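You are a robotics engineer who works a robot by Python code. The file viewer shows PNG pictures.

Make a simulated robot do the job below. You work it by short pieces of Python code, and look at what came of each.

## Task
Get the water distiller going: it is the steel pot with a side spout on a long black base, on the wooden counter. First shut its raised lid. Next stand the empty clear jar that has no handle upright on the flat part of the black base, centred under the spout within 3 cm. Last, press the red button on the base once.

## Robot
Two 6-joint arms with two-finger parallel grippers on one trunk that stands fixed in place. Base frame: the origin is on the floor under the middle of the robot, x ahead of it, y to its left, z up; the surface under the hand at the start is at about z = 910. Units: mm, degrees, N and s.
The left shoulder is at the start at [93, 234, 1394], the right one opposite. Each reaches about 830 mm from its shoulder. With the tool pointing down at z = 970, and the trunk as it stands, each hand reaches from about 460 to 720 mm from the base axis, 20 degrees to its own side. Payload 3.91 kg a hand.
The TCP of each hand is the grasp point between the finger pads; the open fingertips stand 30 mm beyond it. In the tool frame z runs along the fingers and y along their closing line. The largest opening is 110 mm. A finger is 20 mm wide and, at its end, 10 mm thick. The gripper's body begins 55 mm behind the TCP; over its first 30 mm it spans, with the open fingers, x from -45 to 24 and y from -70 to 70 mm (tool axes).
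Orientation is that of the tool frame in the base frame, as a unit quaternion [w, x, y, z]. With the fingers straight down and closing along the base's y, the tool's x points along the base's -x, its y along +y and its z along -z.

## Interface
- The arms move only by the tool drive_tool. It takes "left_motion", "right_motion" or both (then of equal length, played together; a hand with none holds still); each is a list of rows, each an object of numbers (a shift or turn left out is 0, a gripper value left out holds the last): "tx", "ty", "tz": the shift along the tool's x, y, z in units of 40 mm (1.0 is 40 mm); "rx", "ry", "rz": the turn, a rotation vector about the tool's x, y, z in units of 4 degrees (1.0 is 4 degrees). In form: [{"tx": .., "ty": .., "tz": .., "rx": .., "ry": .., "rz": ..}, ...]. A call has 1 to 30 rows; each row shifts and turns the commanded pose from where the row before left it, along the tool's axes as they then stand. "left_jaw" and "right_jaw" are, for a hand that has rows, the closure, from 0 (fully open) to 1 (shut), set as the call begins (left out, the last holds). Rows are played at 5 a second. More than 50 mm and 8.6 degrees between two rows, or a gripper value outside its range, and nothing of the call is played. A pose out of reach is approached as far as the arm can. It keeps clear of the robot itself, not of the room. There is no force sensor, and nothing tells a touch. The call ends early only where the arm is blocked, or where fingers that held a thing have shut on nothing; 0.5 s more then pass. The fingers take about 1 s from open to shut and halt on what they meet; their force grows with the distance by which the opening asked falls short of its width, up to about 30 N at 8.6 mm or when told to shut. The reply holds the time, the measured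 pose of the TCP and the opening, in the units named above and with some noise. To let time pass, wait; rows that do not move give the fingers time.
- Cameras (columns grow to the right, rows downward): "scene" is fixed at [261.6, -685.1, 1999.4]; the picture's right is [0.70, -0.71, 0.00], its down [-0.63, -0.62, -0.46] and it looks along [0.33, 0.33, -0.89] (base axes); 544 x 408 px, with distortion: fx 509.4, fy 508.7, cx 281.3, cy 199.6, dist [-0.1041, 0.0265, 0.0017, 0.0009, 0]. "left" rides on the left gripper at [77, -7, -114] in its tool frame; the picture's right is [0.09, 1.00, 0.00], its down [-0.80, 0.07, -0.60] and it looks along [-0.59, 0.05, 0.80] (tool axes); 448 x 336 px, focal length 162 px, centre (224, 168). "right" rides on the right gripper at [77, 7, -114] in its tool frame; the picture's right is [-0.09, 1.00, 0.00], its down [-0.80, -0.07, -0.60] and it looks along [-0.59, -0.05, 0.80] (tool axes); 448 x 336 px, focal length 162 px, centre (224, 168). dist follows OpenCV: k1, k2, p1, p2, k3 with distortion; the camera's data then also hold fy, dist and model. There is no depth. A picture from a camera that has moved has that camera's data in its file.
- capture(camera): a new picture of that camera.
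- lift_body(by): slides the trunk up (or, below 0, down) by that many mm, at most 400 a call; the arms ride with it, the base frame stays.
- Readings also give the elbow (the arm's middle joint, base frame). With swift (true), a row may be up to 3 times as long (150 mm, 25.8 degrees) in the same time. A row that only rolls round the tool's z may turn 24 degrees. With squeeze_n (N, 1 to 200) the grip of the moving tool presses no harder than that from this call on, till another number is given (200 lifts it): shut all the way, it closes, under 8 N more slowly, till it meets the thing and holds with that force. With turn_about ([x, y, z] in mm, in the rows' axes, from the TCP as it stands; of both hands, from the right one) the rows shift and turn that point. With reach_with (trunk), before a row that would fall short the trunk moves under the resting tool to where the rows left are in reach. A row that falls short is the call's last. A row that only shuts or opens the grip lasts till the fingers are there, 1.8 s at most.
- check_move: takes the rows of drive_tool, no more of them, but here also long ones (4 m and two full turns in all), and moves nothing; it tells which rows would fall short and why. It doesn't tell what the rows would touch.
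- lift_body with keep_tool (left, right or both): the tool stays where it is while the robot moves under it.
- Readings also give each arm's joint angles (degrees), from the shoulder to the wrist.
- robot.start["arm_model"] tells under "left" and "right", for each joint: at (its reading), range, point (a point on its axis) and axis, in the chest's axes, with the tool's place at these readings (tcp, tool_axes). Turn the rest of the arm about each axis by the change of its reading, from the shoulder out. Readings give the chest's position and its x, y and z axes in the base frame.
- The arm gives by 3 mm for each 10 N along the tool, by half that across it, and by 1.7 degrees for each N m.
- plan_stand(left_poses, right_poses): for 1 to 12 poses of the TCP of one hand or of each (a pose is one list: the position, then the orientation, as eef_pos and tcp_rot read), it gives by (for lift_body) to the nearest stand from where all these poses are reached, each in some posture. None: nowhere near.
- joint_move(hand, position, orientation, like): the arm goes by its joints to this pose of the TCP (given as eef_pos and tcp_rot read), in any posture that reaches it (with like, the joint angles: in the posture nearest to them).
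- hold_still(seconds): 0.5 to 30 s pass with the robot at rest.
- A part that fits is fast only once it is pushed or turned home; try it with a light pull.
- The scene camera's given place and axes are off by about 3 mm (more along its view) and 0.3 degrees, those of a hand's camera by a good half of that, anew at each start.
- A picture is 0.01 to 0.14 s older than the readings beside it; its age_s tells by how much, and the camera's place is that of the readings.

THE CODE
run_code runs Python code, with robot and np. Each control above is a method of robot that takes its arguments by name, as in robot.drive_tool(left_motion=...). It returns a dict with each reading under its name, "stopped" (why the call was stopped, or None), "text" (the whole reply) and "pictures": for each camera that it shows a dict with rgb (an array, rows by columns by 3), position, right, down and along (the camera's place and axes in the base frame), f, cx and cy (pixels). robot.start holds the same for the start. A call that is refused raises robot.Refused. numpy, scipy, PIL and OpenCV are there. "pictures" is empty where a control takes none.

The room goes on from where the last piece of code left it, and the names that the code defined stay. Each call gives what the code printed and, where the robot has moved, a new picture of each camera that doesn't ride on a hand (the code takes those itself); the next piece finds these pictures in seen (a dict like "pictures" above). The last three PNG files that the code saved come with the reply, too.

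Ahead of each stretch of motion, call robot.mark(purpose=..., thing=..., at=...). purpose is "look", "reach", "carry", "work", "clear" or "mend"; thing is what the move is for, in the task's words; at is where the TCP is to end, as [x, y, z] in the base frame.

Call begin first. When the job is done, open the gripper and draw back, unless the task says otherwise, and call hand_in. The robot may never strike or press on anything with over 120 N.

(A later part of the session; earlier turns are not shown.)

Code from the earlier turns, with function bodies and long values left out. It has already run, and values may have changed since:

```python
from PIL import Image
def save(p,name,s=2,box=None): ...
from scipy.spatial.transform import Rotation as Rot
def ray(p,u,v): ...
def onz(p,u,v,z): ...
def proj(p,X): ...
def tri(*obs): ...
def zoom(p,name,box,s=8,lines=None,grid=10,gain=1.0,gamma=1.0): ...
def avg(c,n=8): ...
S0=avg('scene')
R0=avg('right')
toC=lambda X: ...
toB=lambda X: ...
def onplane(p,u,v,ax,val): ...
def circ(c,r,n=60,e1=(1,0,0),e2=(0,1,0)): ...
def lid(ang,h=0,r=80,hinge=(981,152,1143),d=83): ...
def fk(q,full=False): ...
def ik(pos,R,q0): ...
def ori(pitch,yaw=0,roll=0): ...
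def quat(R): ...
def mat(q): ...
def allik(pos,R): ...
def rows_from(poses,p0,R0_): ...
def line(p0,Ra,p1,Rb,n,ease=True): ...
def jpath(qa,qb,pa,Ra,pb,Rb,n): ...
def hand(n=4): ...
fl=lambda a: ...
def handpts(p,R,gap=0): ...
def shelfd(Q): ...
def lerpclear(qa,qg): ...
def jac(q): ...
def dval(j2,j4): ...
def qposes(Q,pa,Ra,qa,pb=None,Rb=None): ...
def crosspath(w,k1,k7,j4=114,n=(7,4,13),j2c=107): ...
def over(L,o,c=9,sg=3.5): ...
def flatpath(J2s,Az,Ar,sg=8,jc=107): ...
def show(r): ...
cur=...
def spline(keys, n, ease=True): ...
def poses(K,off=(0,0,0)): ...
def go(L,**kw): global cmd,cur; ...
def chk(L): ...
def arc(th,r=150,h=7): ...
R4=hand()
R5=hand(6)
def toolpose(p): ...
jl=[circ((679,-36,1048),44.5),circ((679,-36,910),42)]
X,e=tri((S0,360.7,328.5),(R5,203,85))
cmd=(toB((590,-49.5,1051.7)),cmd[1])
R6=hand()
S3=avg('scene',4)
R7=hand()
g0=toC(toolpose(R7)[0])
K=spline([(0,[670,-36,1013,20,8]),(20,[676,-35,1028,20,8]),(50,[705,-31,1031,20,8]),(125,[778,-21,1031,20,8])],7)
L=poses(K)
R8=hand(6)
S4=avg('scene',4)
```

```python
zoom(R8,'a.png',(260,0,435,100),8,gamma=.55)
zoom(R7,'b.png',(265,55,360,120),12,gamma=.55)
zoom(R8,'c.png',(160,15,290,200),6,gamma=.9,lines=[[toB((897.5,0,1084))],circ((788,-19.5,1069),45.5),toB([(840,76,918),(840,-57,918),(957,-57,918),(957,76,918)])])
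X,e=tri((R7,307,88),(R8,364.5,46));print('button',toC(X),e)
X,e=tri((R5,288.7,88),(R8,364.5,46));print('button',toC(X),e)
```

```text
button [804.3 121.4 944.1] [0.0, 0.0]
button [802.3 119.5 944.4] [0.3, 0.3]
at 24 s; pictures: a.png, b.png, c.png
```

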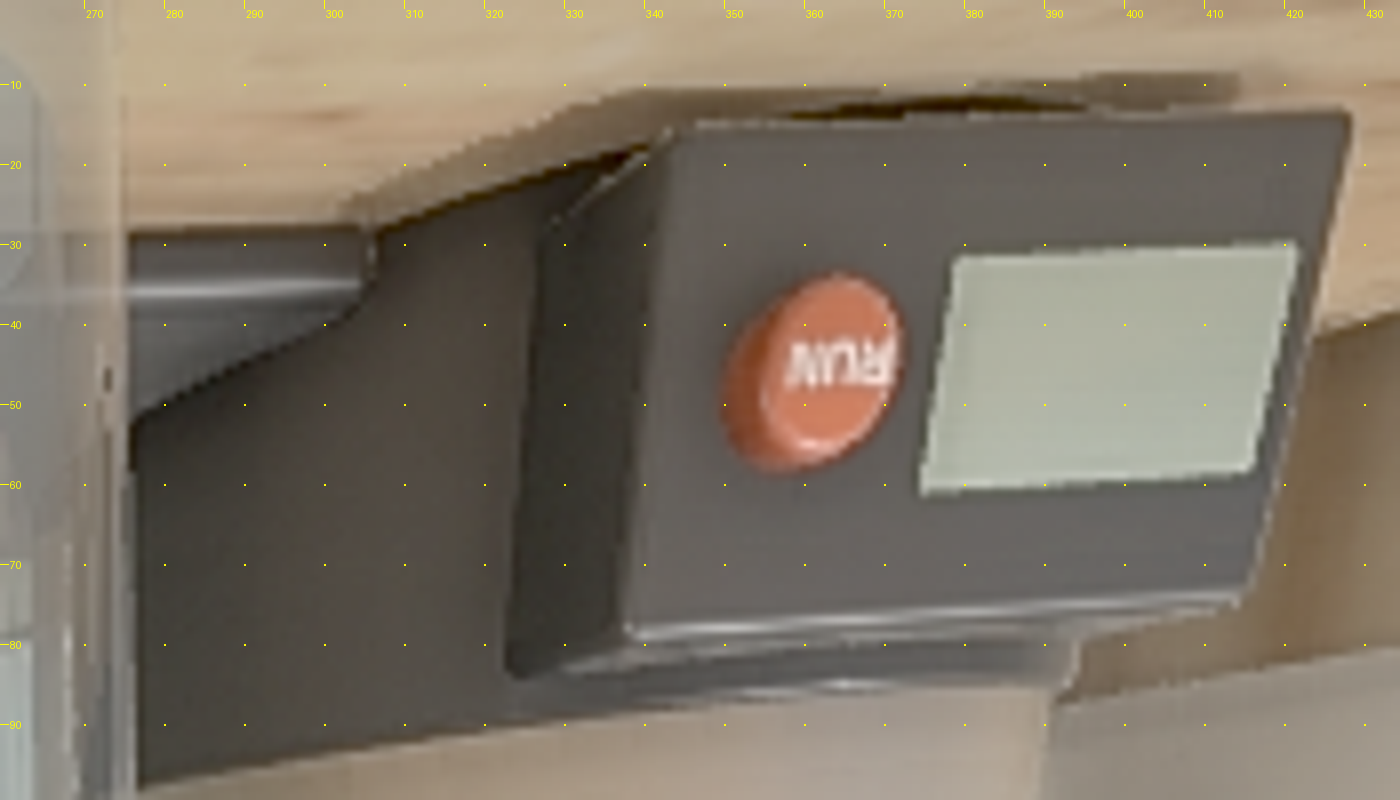

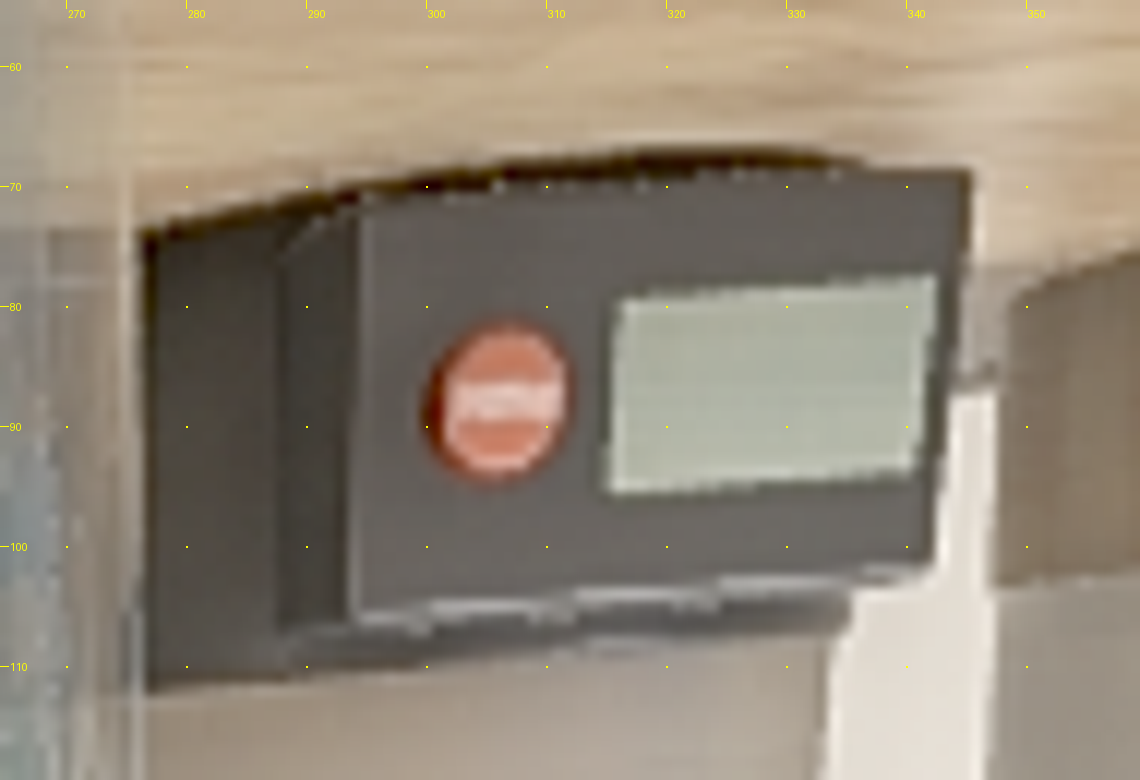

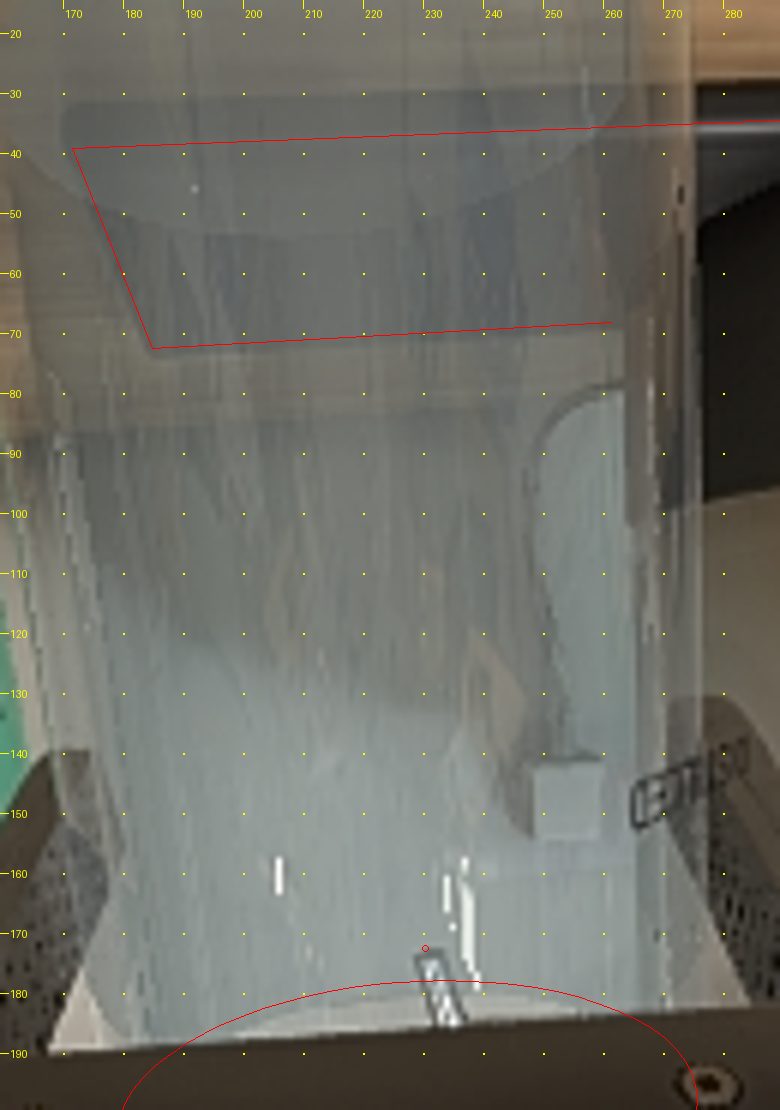

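```python
print([onplane(R8,*uv,0,840) for uv in [(290,28),(290,36.3)]])
K=spline([(0,[778,-21,1031,20,8]),(50,[828,-13,1032.5,20,8]),(104,[883,-4.6,1032,20,8]),(114,[888.3,-4,1029,20,8]),(126,[888.5,-4,1022,20,8])],10)
L=poses(K);chk(L)
robot.mark(purpose='carry',thing='empty clear jar without handle',at=fl(L[-1][0]));go(L)
R9=hand(6);save(R9,'right.png',2.5);print(toC(toolpose(R9)[0]))
S5=avg('scene',4);zoom(S5,'a.png',(300,220,450,350),7,gamma=.7)
```

```text
[array([840. ,  66.7, 912.2]), array([840. ,  67. , 919.6])]
every row is in reach
None | t 26.2 C [ 889.1   -3.4 1024.6] z [ 93.1  13.3 -33.9] gap 90.3 q [17.9, 37.9, 0.0, 61.3, -19.8, -26.8, 61.8] chest [5.8, -1.7, 1388.4]
aim [ 888.5   -4.  1022. ]
[ 887.9   -4.5 1022.9]
at 26 s; pictures: scene, right.png, a.png
```

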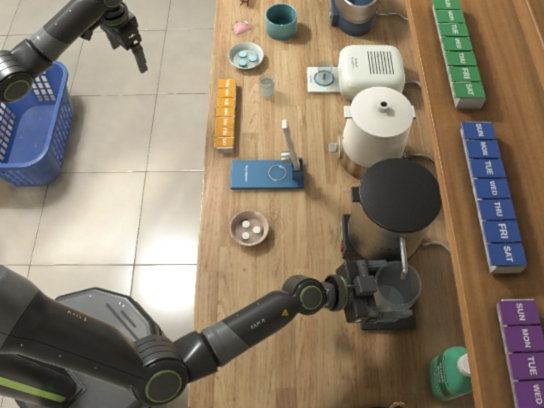

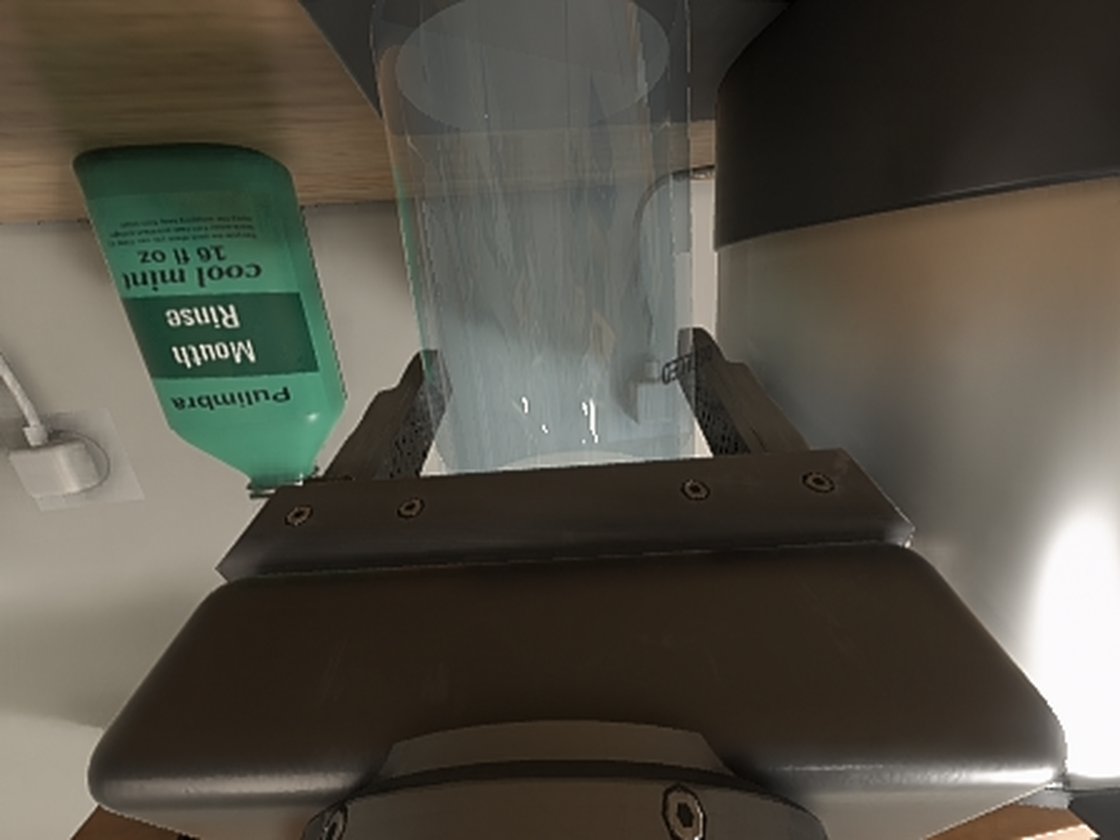

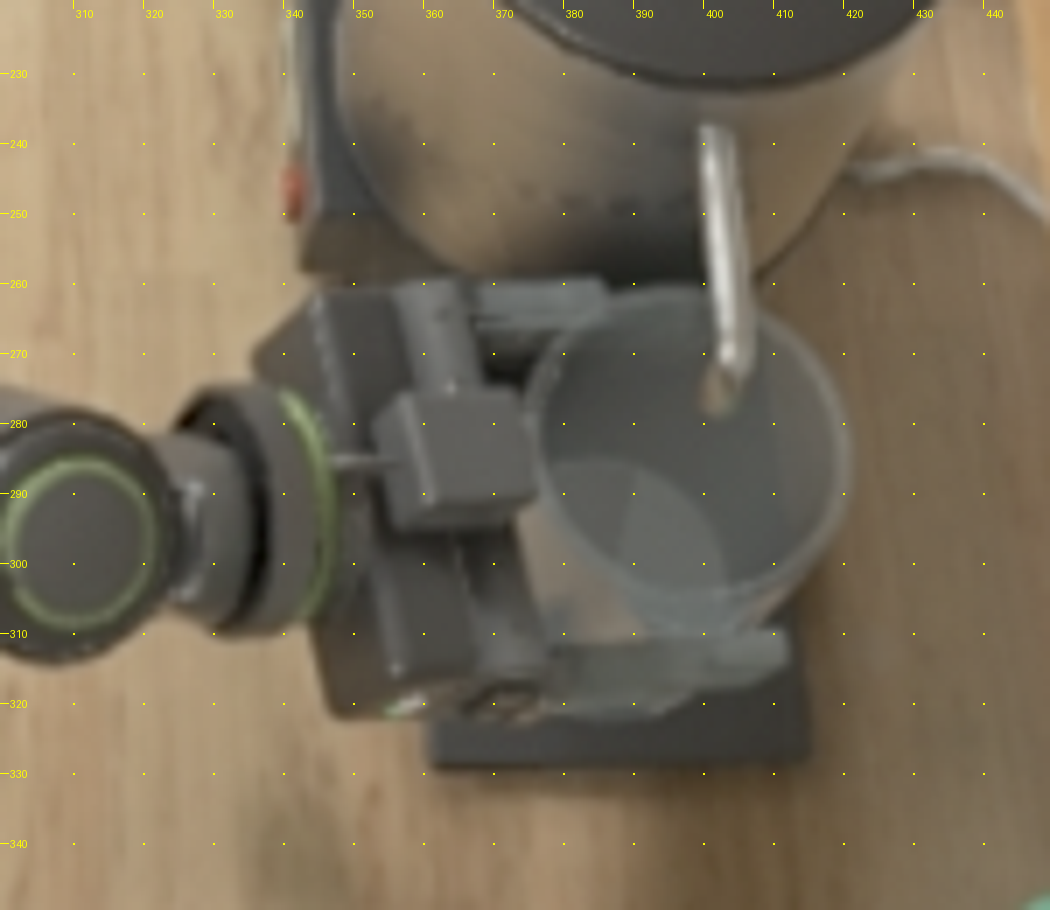

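```python
K=spline([(0,[888.5,-4,1022,20,8]),(85,[806,-15.6,1026,20,8])],5);L1=poses(K)
edge=(-8,0,30)
e0=toC(L1[-1][0]+L1[-1][1]@np.array(edge));print(e0)
K=spline([(0,[*e0,20,8]),(45,[800,12,1016,25,8]),(125,[778,85,980,36,10]),(175,[780,119,947,40,10])],10);L2=poses(K,edge)
chk(L1+L2);print([round(handpts(*x)[:,2].min()) for x in L2])
robot.mark(purpose='clear',thing='empty clear jar without handle',at=fl(L1[-1][0]))
go([cmd],right_jaw=0.085)
assert cur['right_finger_gap']>97
go(L1)
robot.mark(purpose='reach',thing='red button on the base',at=fl(L2[-1][0]));go(L2,right_jaw=1)
R10=hand(6);save(R10,'right.png',2.5);tp=toolpose(R10);print(toC(tp[0]+tp[1]@np.array(edge)))
S6=avg('scene',6);zoom(S6,'a.png',(220,190,450,350),5,gamma=.7)
zoom(R10,'b.png',(170,90,310,170),9,gamma=.7,lines=[[toB((804,120.5,944.5))],[tp[0]+tp[1]@np.array((10,0,30))]])
```

```text
[ 836.6  -11.3 1023.3]
every row is in reach
[968, 971, 973, 975, 975, 972, 962, 951, 940, 933]
None | t 27.3 C [ 888.4   -3.9 1019.8] z [ 93.1  13.6 -33.9] gap 101.1 q [17.9, 37.8, 0.0, 61.1, -19.9, -26.6, 61.9] chest [5.7, -2.2, 1388.9]
aim [ 888.5   -4.  1022. ]
None | t 28.9 C [ 807.1  -14.5 1024.1] z [ 93.1  13.6 -33.9] gap 101.1 q [4.3, 37.0, 0.0, 83.9, -21.2, -38.1, 64.5] chest [5.2, -1.9, 1388.9]
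aim [ 806.   -15.6 1026. ]
None | t 31.9 C [753.6 114.4 960.4] z [ 75.3  13.3 -64.5] gap 0.0 q [16.1, 21.2, 0.0, 78.2, -11.2, -54.5, 43.8] chest [5.9, -0.6, 1387.9]
aim [752.3 114.1 960.2]
[779.5 119.4 948.6]
at 32 s; pictures: scene, right.png, a.png, b.png
```

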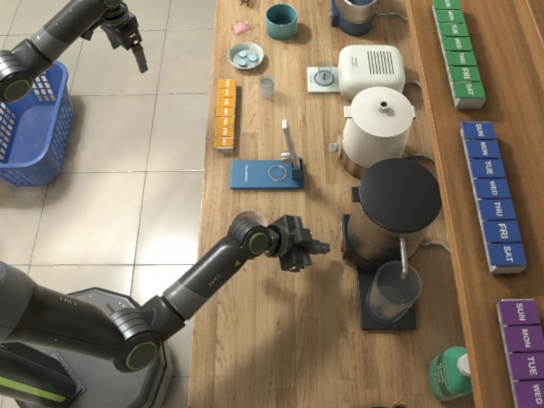

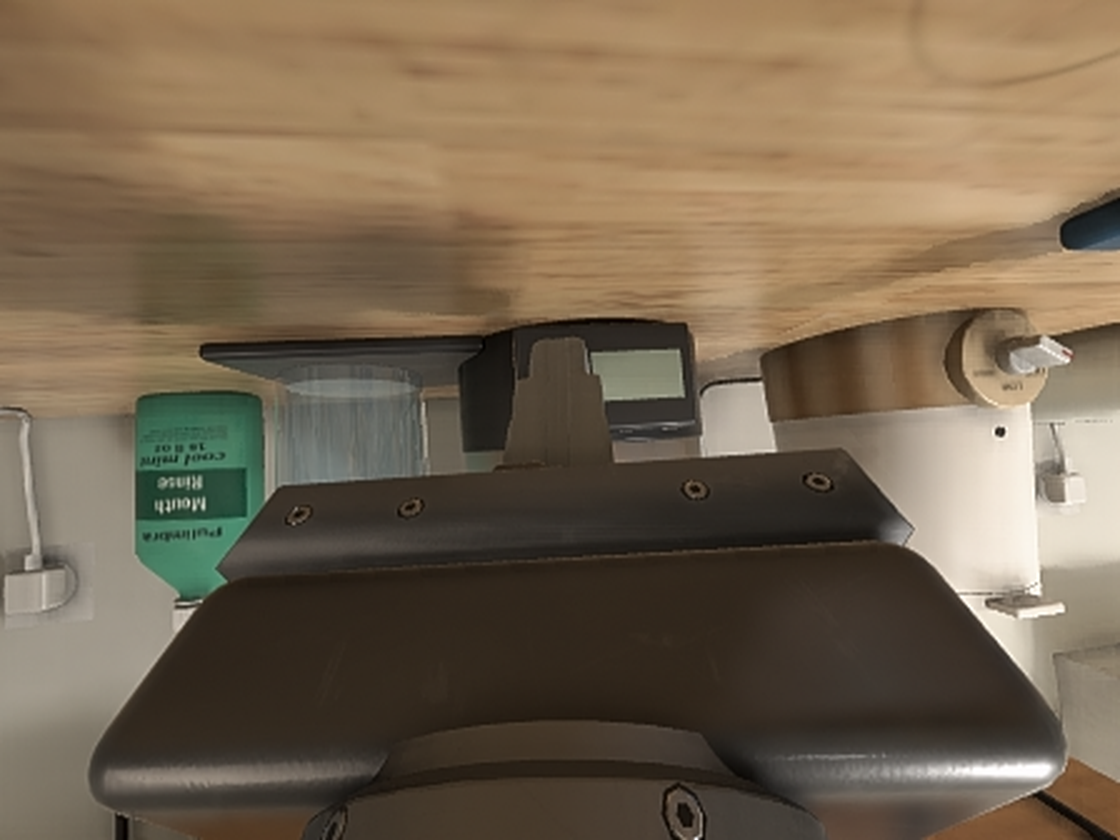

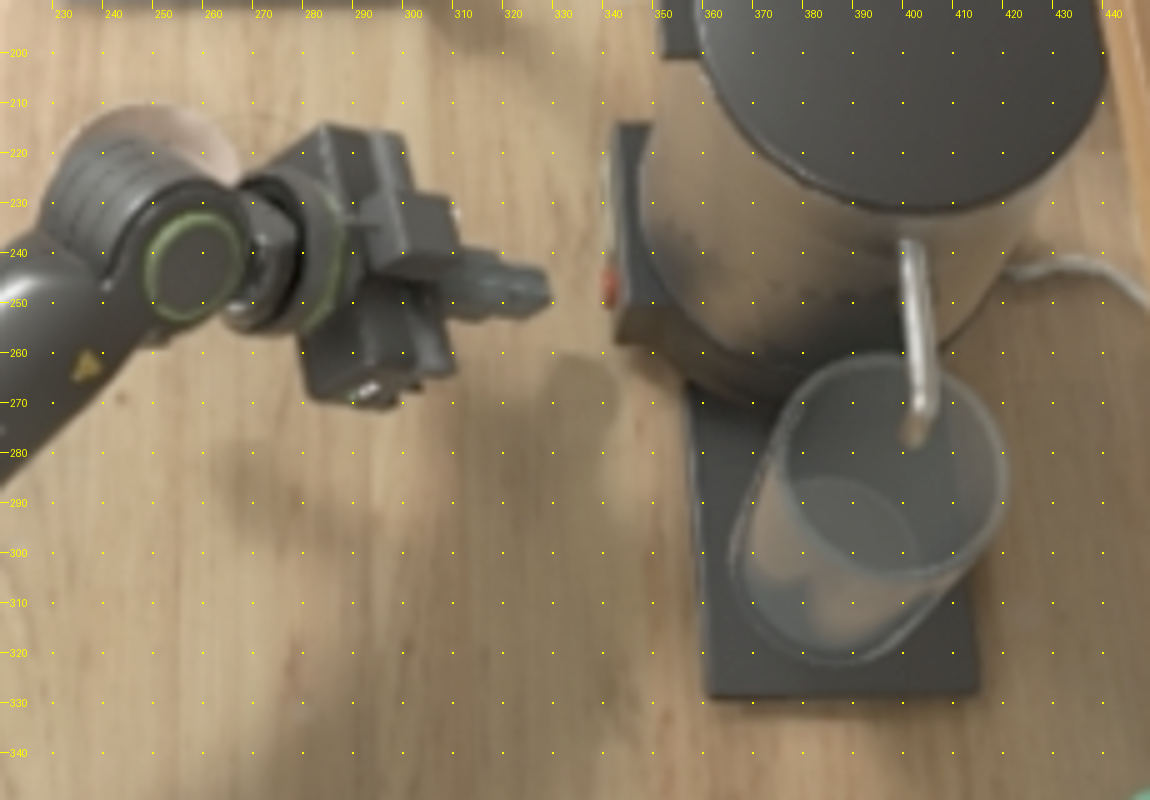

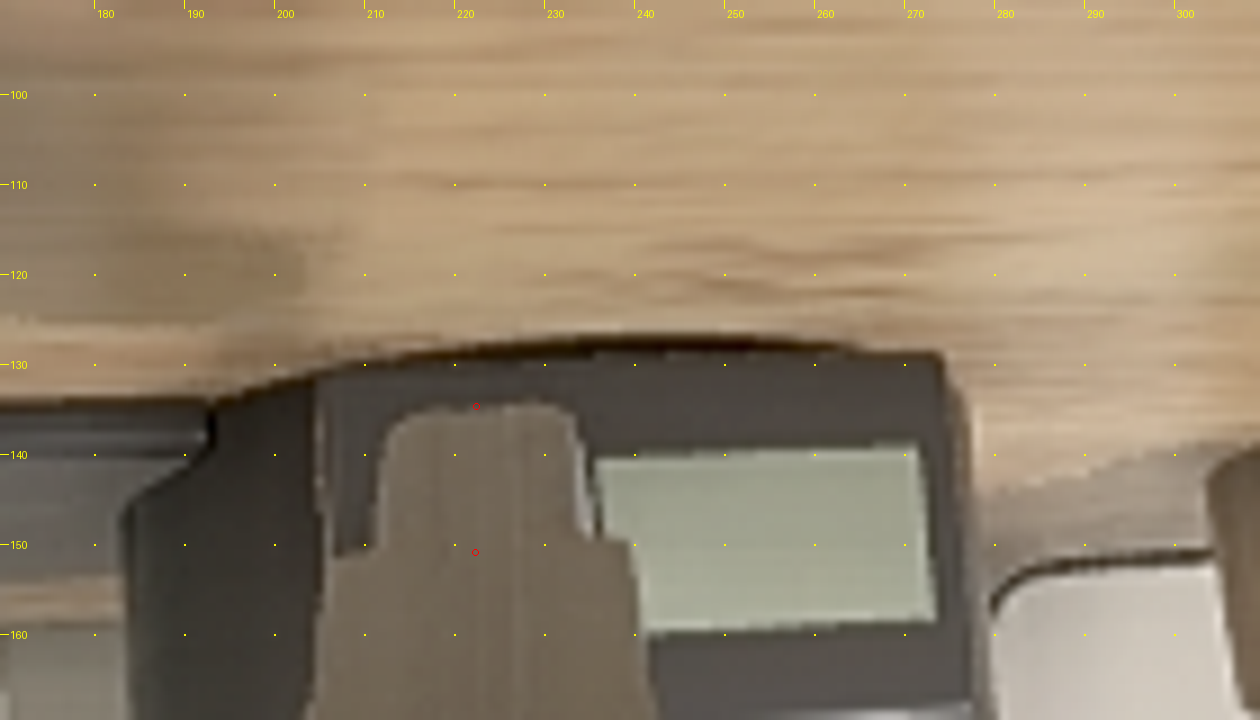

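```python
for a,b in [((378.7,31.5),(235.8,140.5)),((421.7,29.7),(271.5,138.8)),((416,58),(273.4,158.3))]:
    X,e=tri((R8,*a),(R10,*b));print('display',toC(X),e)
K=np.array([[u,120.3,945.5,40,10] for u in (790,798,803,806.5,809)])
L=poses(K,edge)
robot.mark(purpose='work',thing='red button on the base',at=fl(L[-1][0]));go(L)
R11=hand(2);tp=toolpose(R11);print(toC(tp[0]+tp[1]@np.array(edge)))
S7=avg('scene',2);zoom(S7,'a.png',(300,200,400,280),10,gamma=.7)
zoom(R11,'b.png',(170,100,310,185),9,gamma=.7)
```

```text
display [809.1 138.7 931.4] [0.2, 0.2]
display [809.5 185.  931. ] [0.1, 0.1]
display [808.8 184.9 955.6] [0.5, 0.5]
None | t 33.2 C [778.6 114.5 958.8] z [ 74.9  13.2 -64.9] gap 0.0 q [19.8, 22.9, 0.0, 71.1, -9.1, -51.3, 43.3] chest [4.5, 1.3, 1388.4]
aim [781.3 115.4 958.7]
[805.2 119.2 945.9]
at 33 s; pictures: scene, a.png, b.png
```

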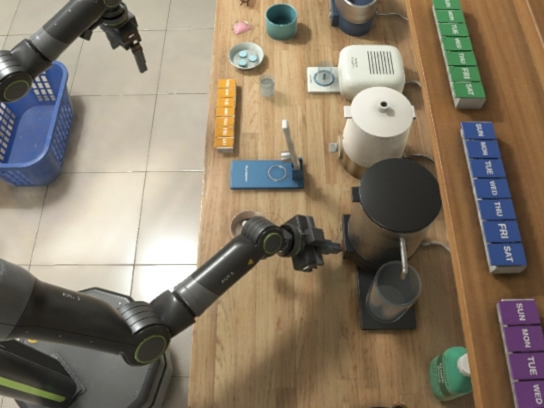

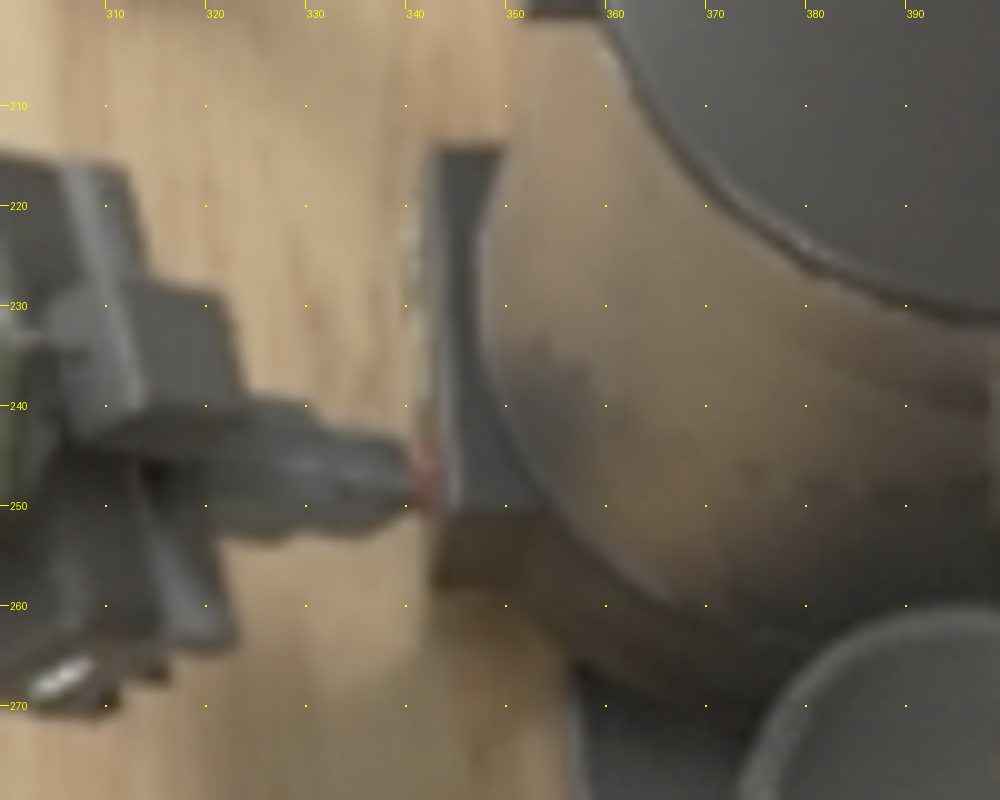

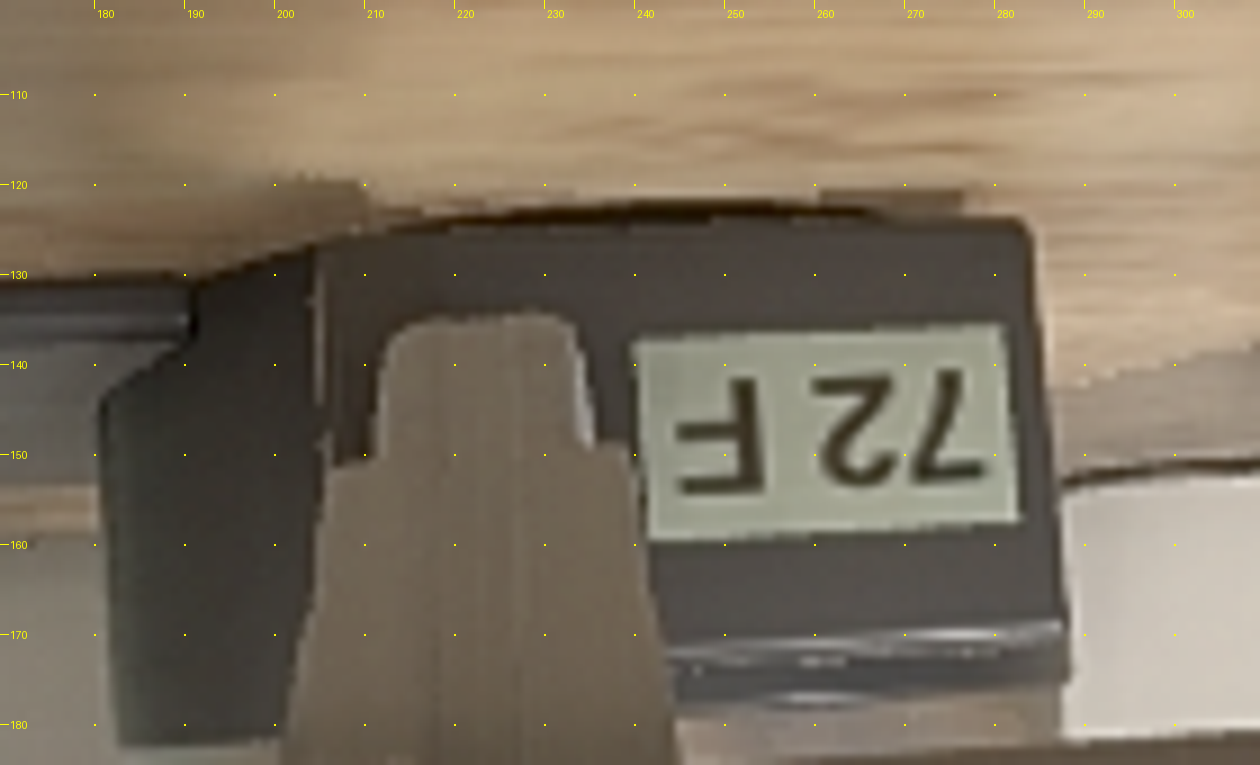

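```python
K=spline([(0,[*toC(cmd[0]),40,10]),(28,[754,112,966,40,10]),(100,[705,95,1020,40,10]),(195,[650,70,1095,40,10])],9)
L=poses(K);chk(L);print(K[:3])
robot.mark(purpose='clear',thing='red button on the base',at=fl(L[-1][0]));go(L[:2]);go(L[2:],right_jaw=0)
R12=hand(4);Image.fromarray(R12['rgb'][::-1,::-1]).resize((1120,840),Image.LANCZOS).save('right.png')
S8=avg('scene',4)
Image.fromarray(np.hstack([S0['rgb'][:,190:],S8['rgb'][:,190:]])).resize((1416,816),Image.LANCZOS).save('a.png')
print('jar rim centre',toC(onz(S8,397.5,283,1062)),'spout tip',toC(onz(S8,401.8,277,1086)))
```

```text
every row is in reach
[[768.1 114.1 961.1  40.   10. ]
 [750.7 111.3 967.7  40.   10. ]
 [732.9 106.3 983.1  40.   10. ]]
None | t 34.1 C [752.2 109.6 968.8] z [ 75.2  13.4 -64.6] gap 0.0 q [15.5, 21.8, 0.0, 80.2, -10.4, -55.9, 43.4] chest [5.6, 0.3, 1387.8]
aim [750.7 111.3 967.7]
None | t 35.9 C [ 649.2   68.9 1097.3] z [ 75.5  13.2 -64.2] gap 110.0 q [6.3, 26.0, 0.0, 120.3, -5.7, -86.9, 40.9] chest [5.5, -1.4, 1387.7]
aim [ 650.   70. 1095.]
jar rim centre [ 895.7    3.3 1062. ] spout tip [ 899.4    7.1 1086. ]
at 36 s; pictures: scene, right.png, a.png
```

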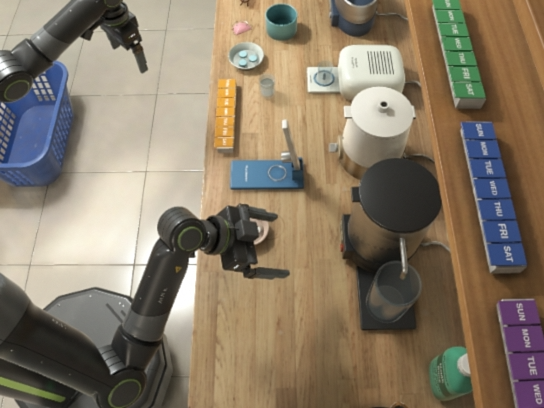

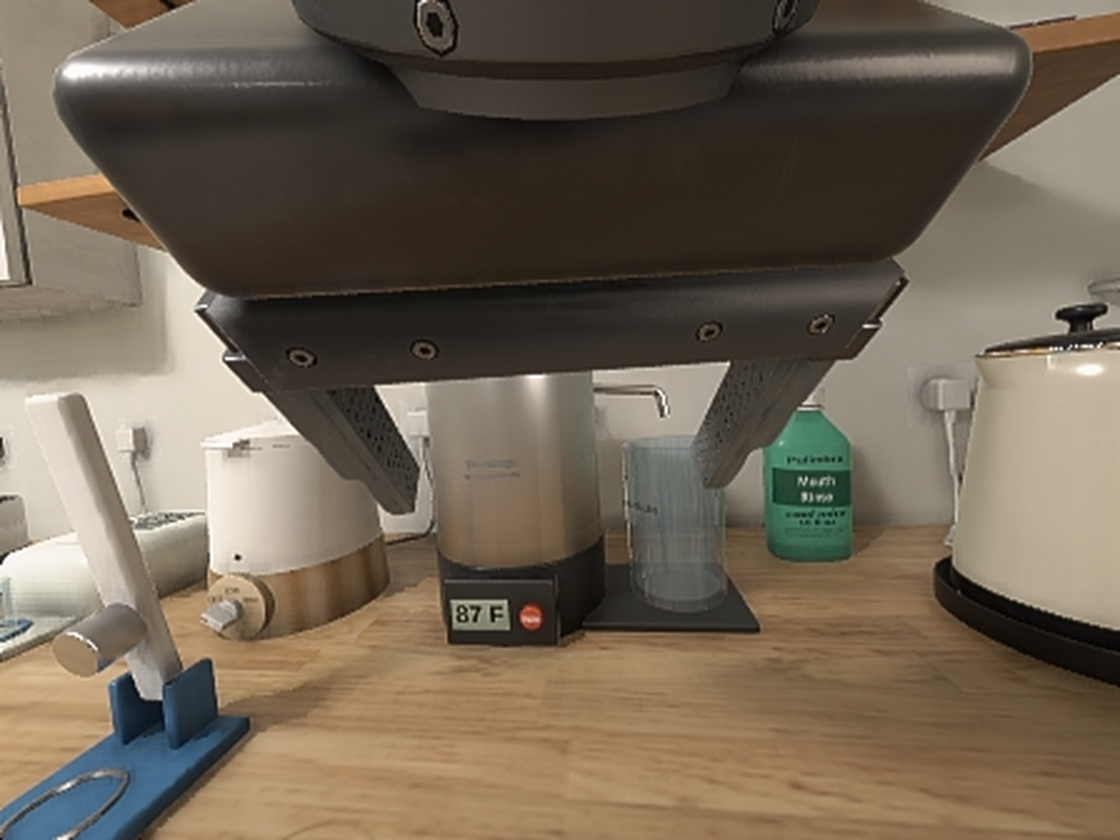

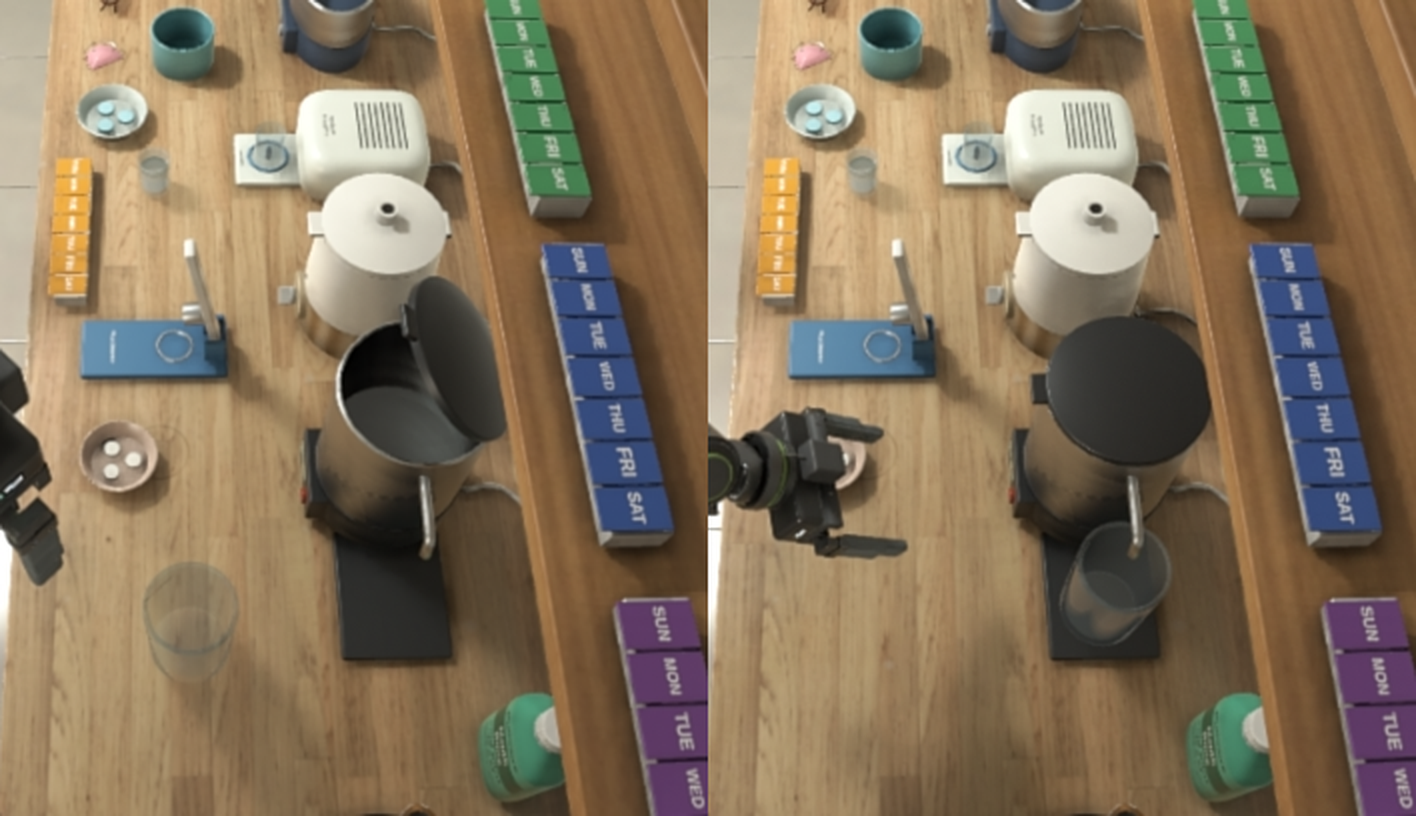

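Request:
hand_in()

```text
Handed in.
```

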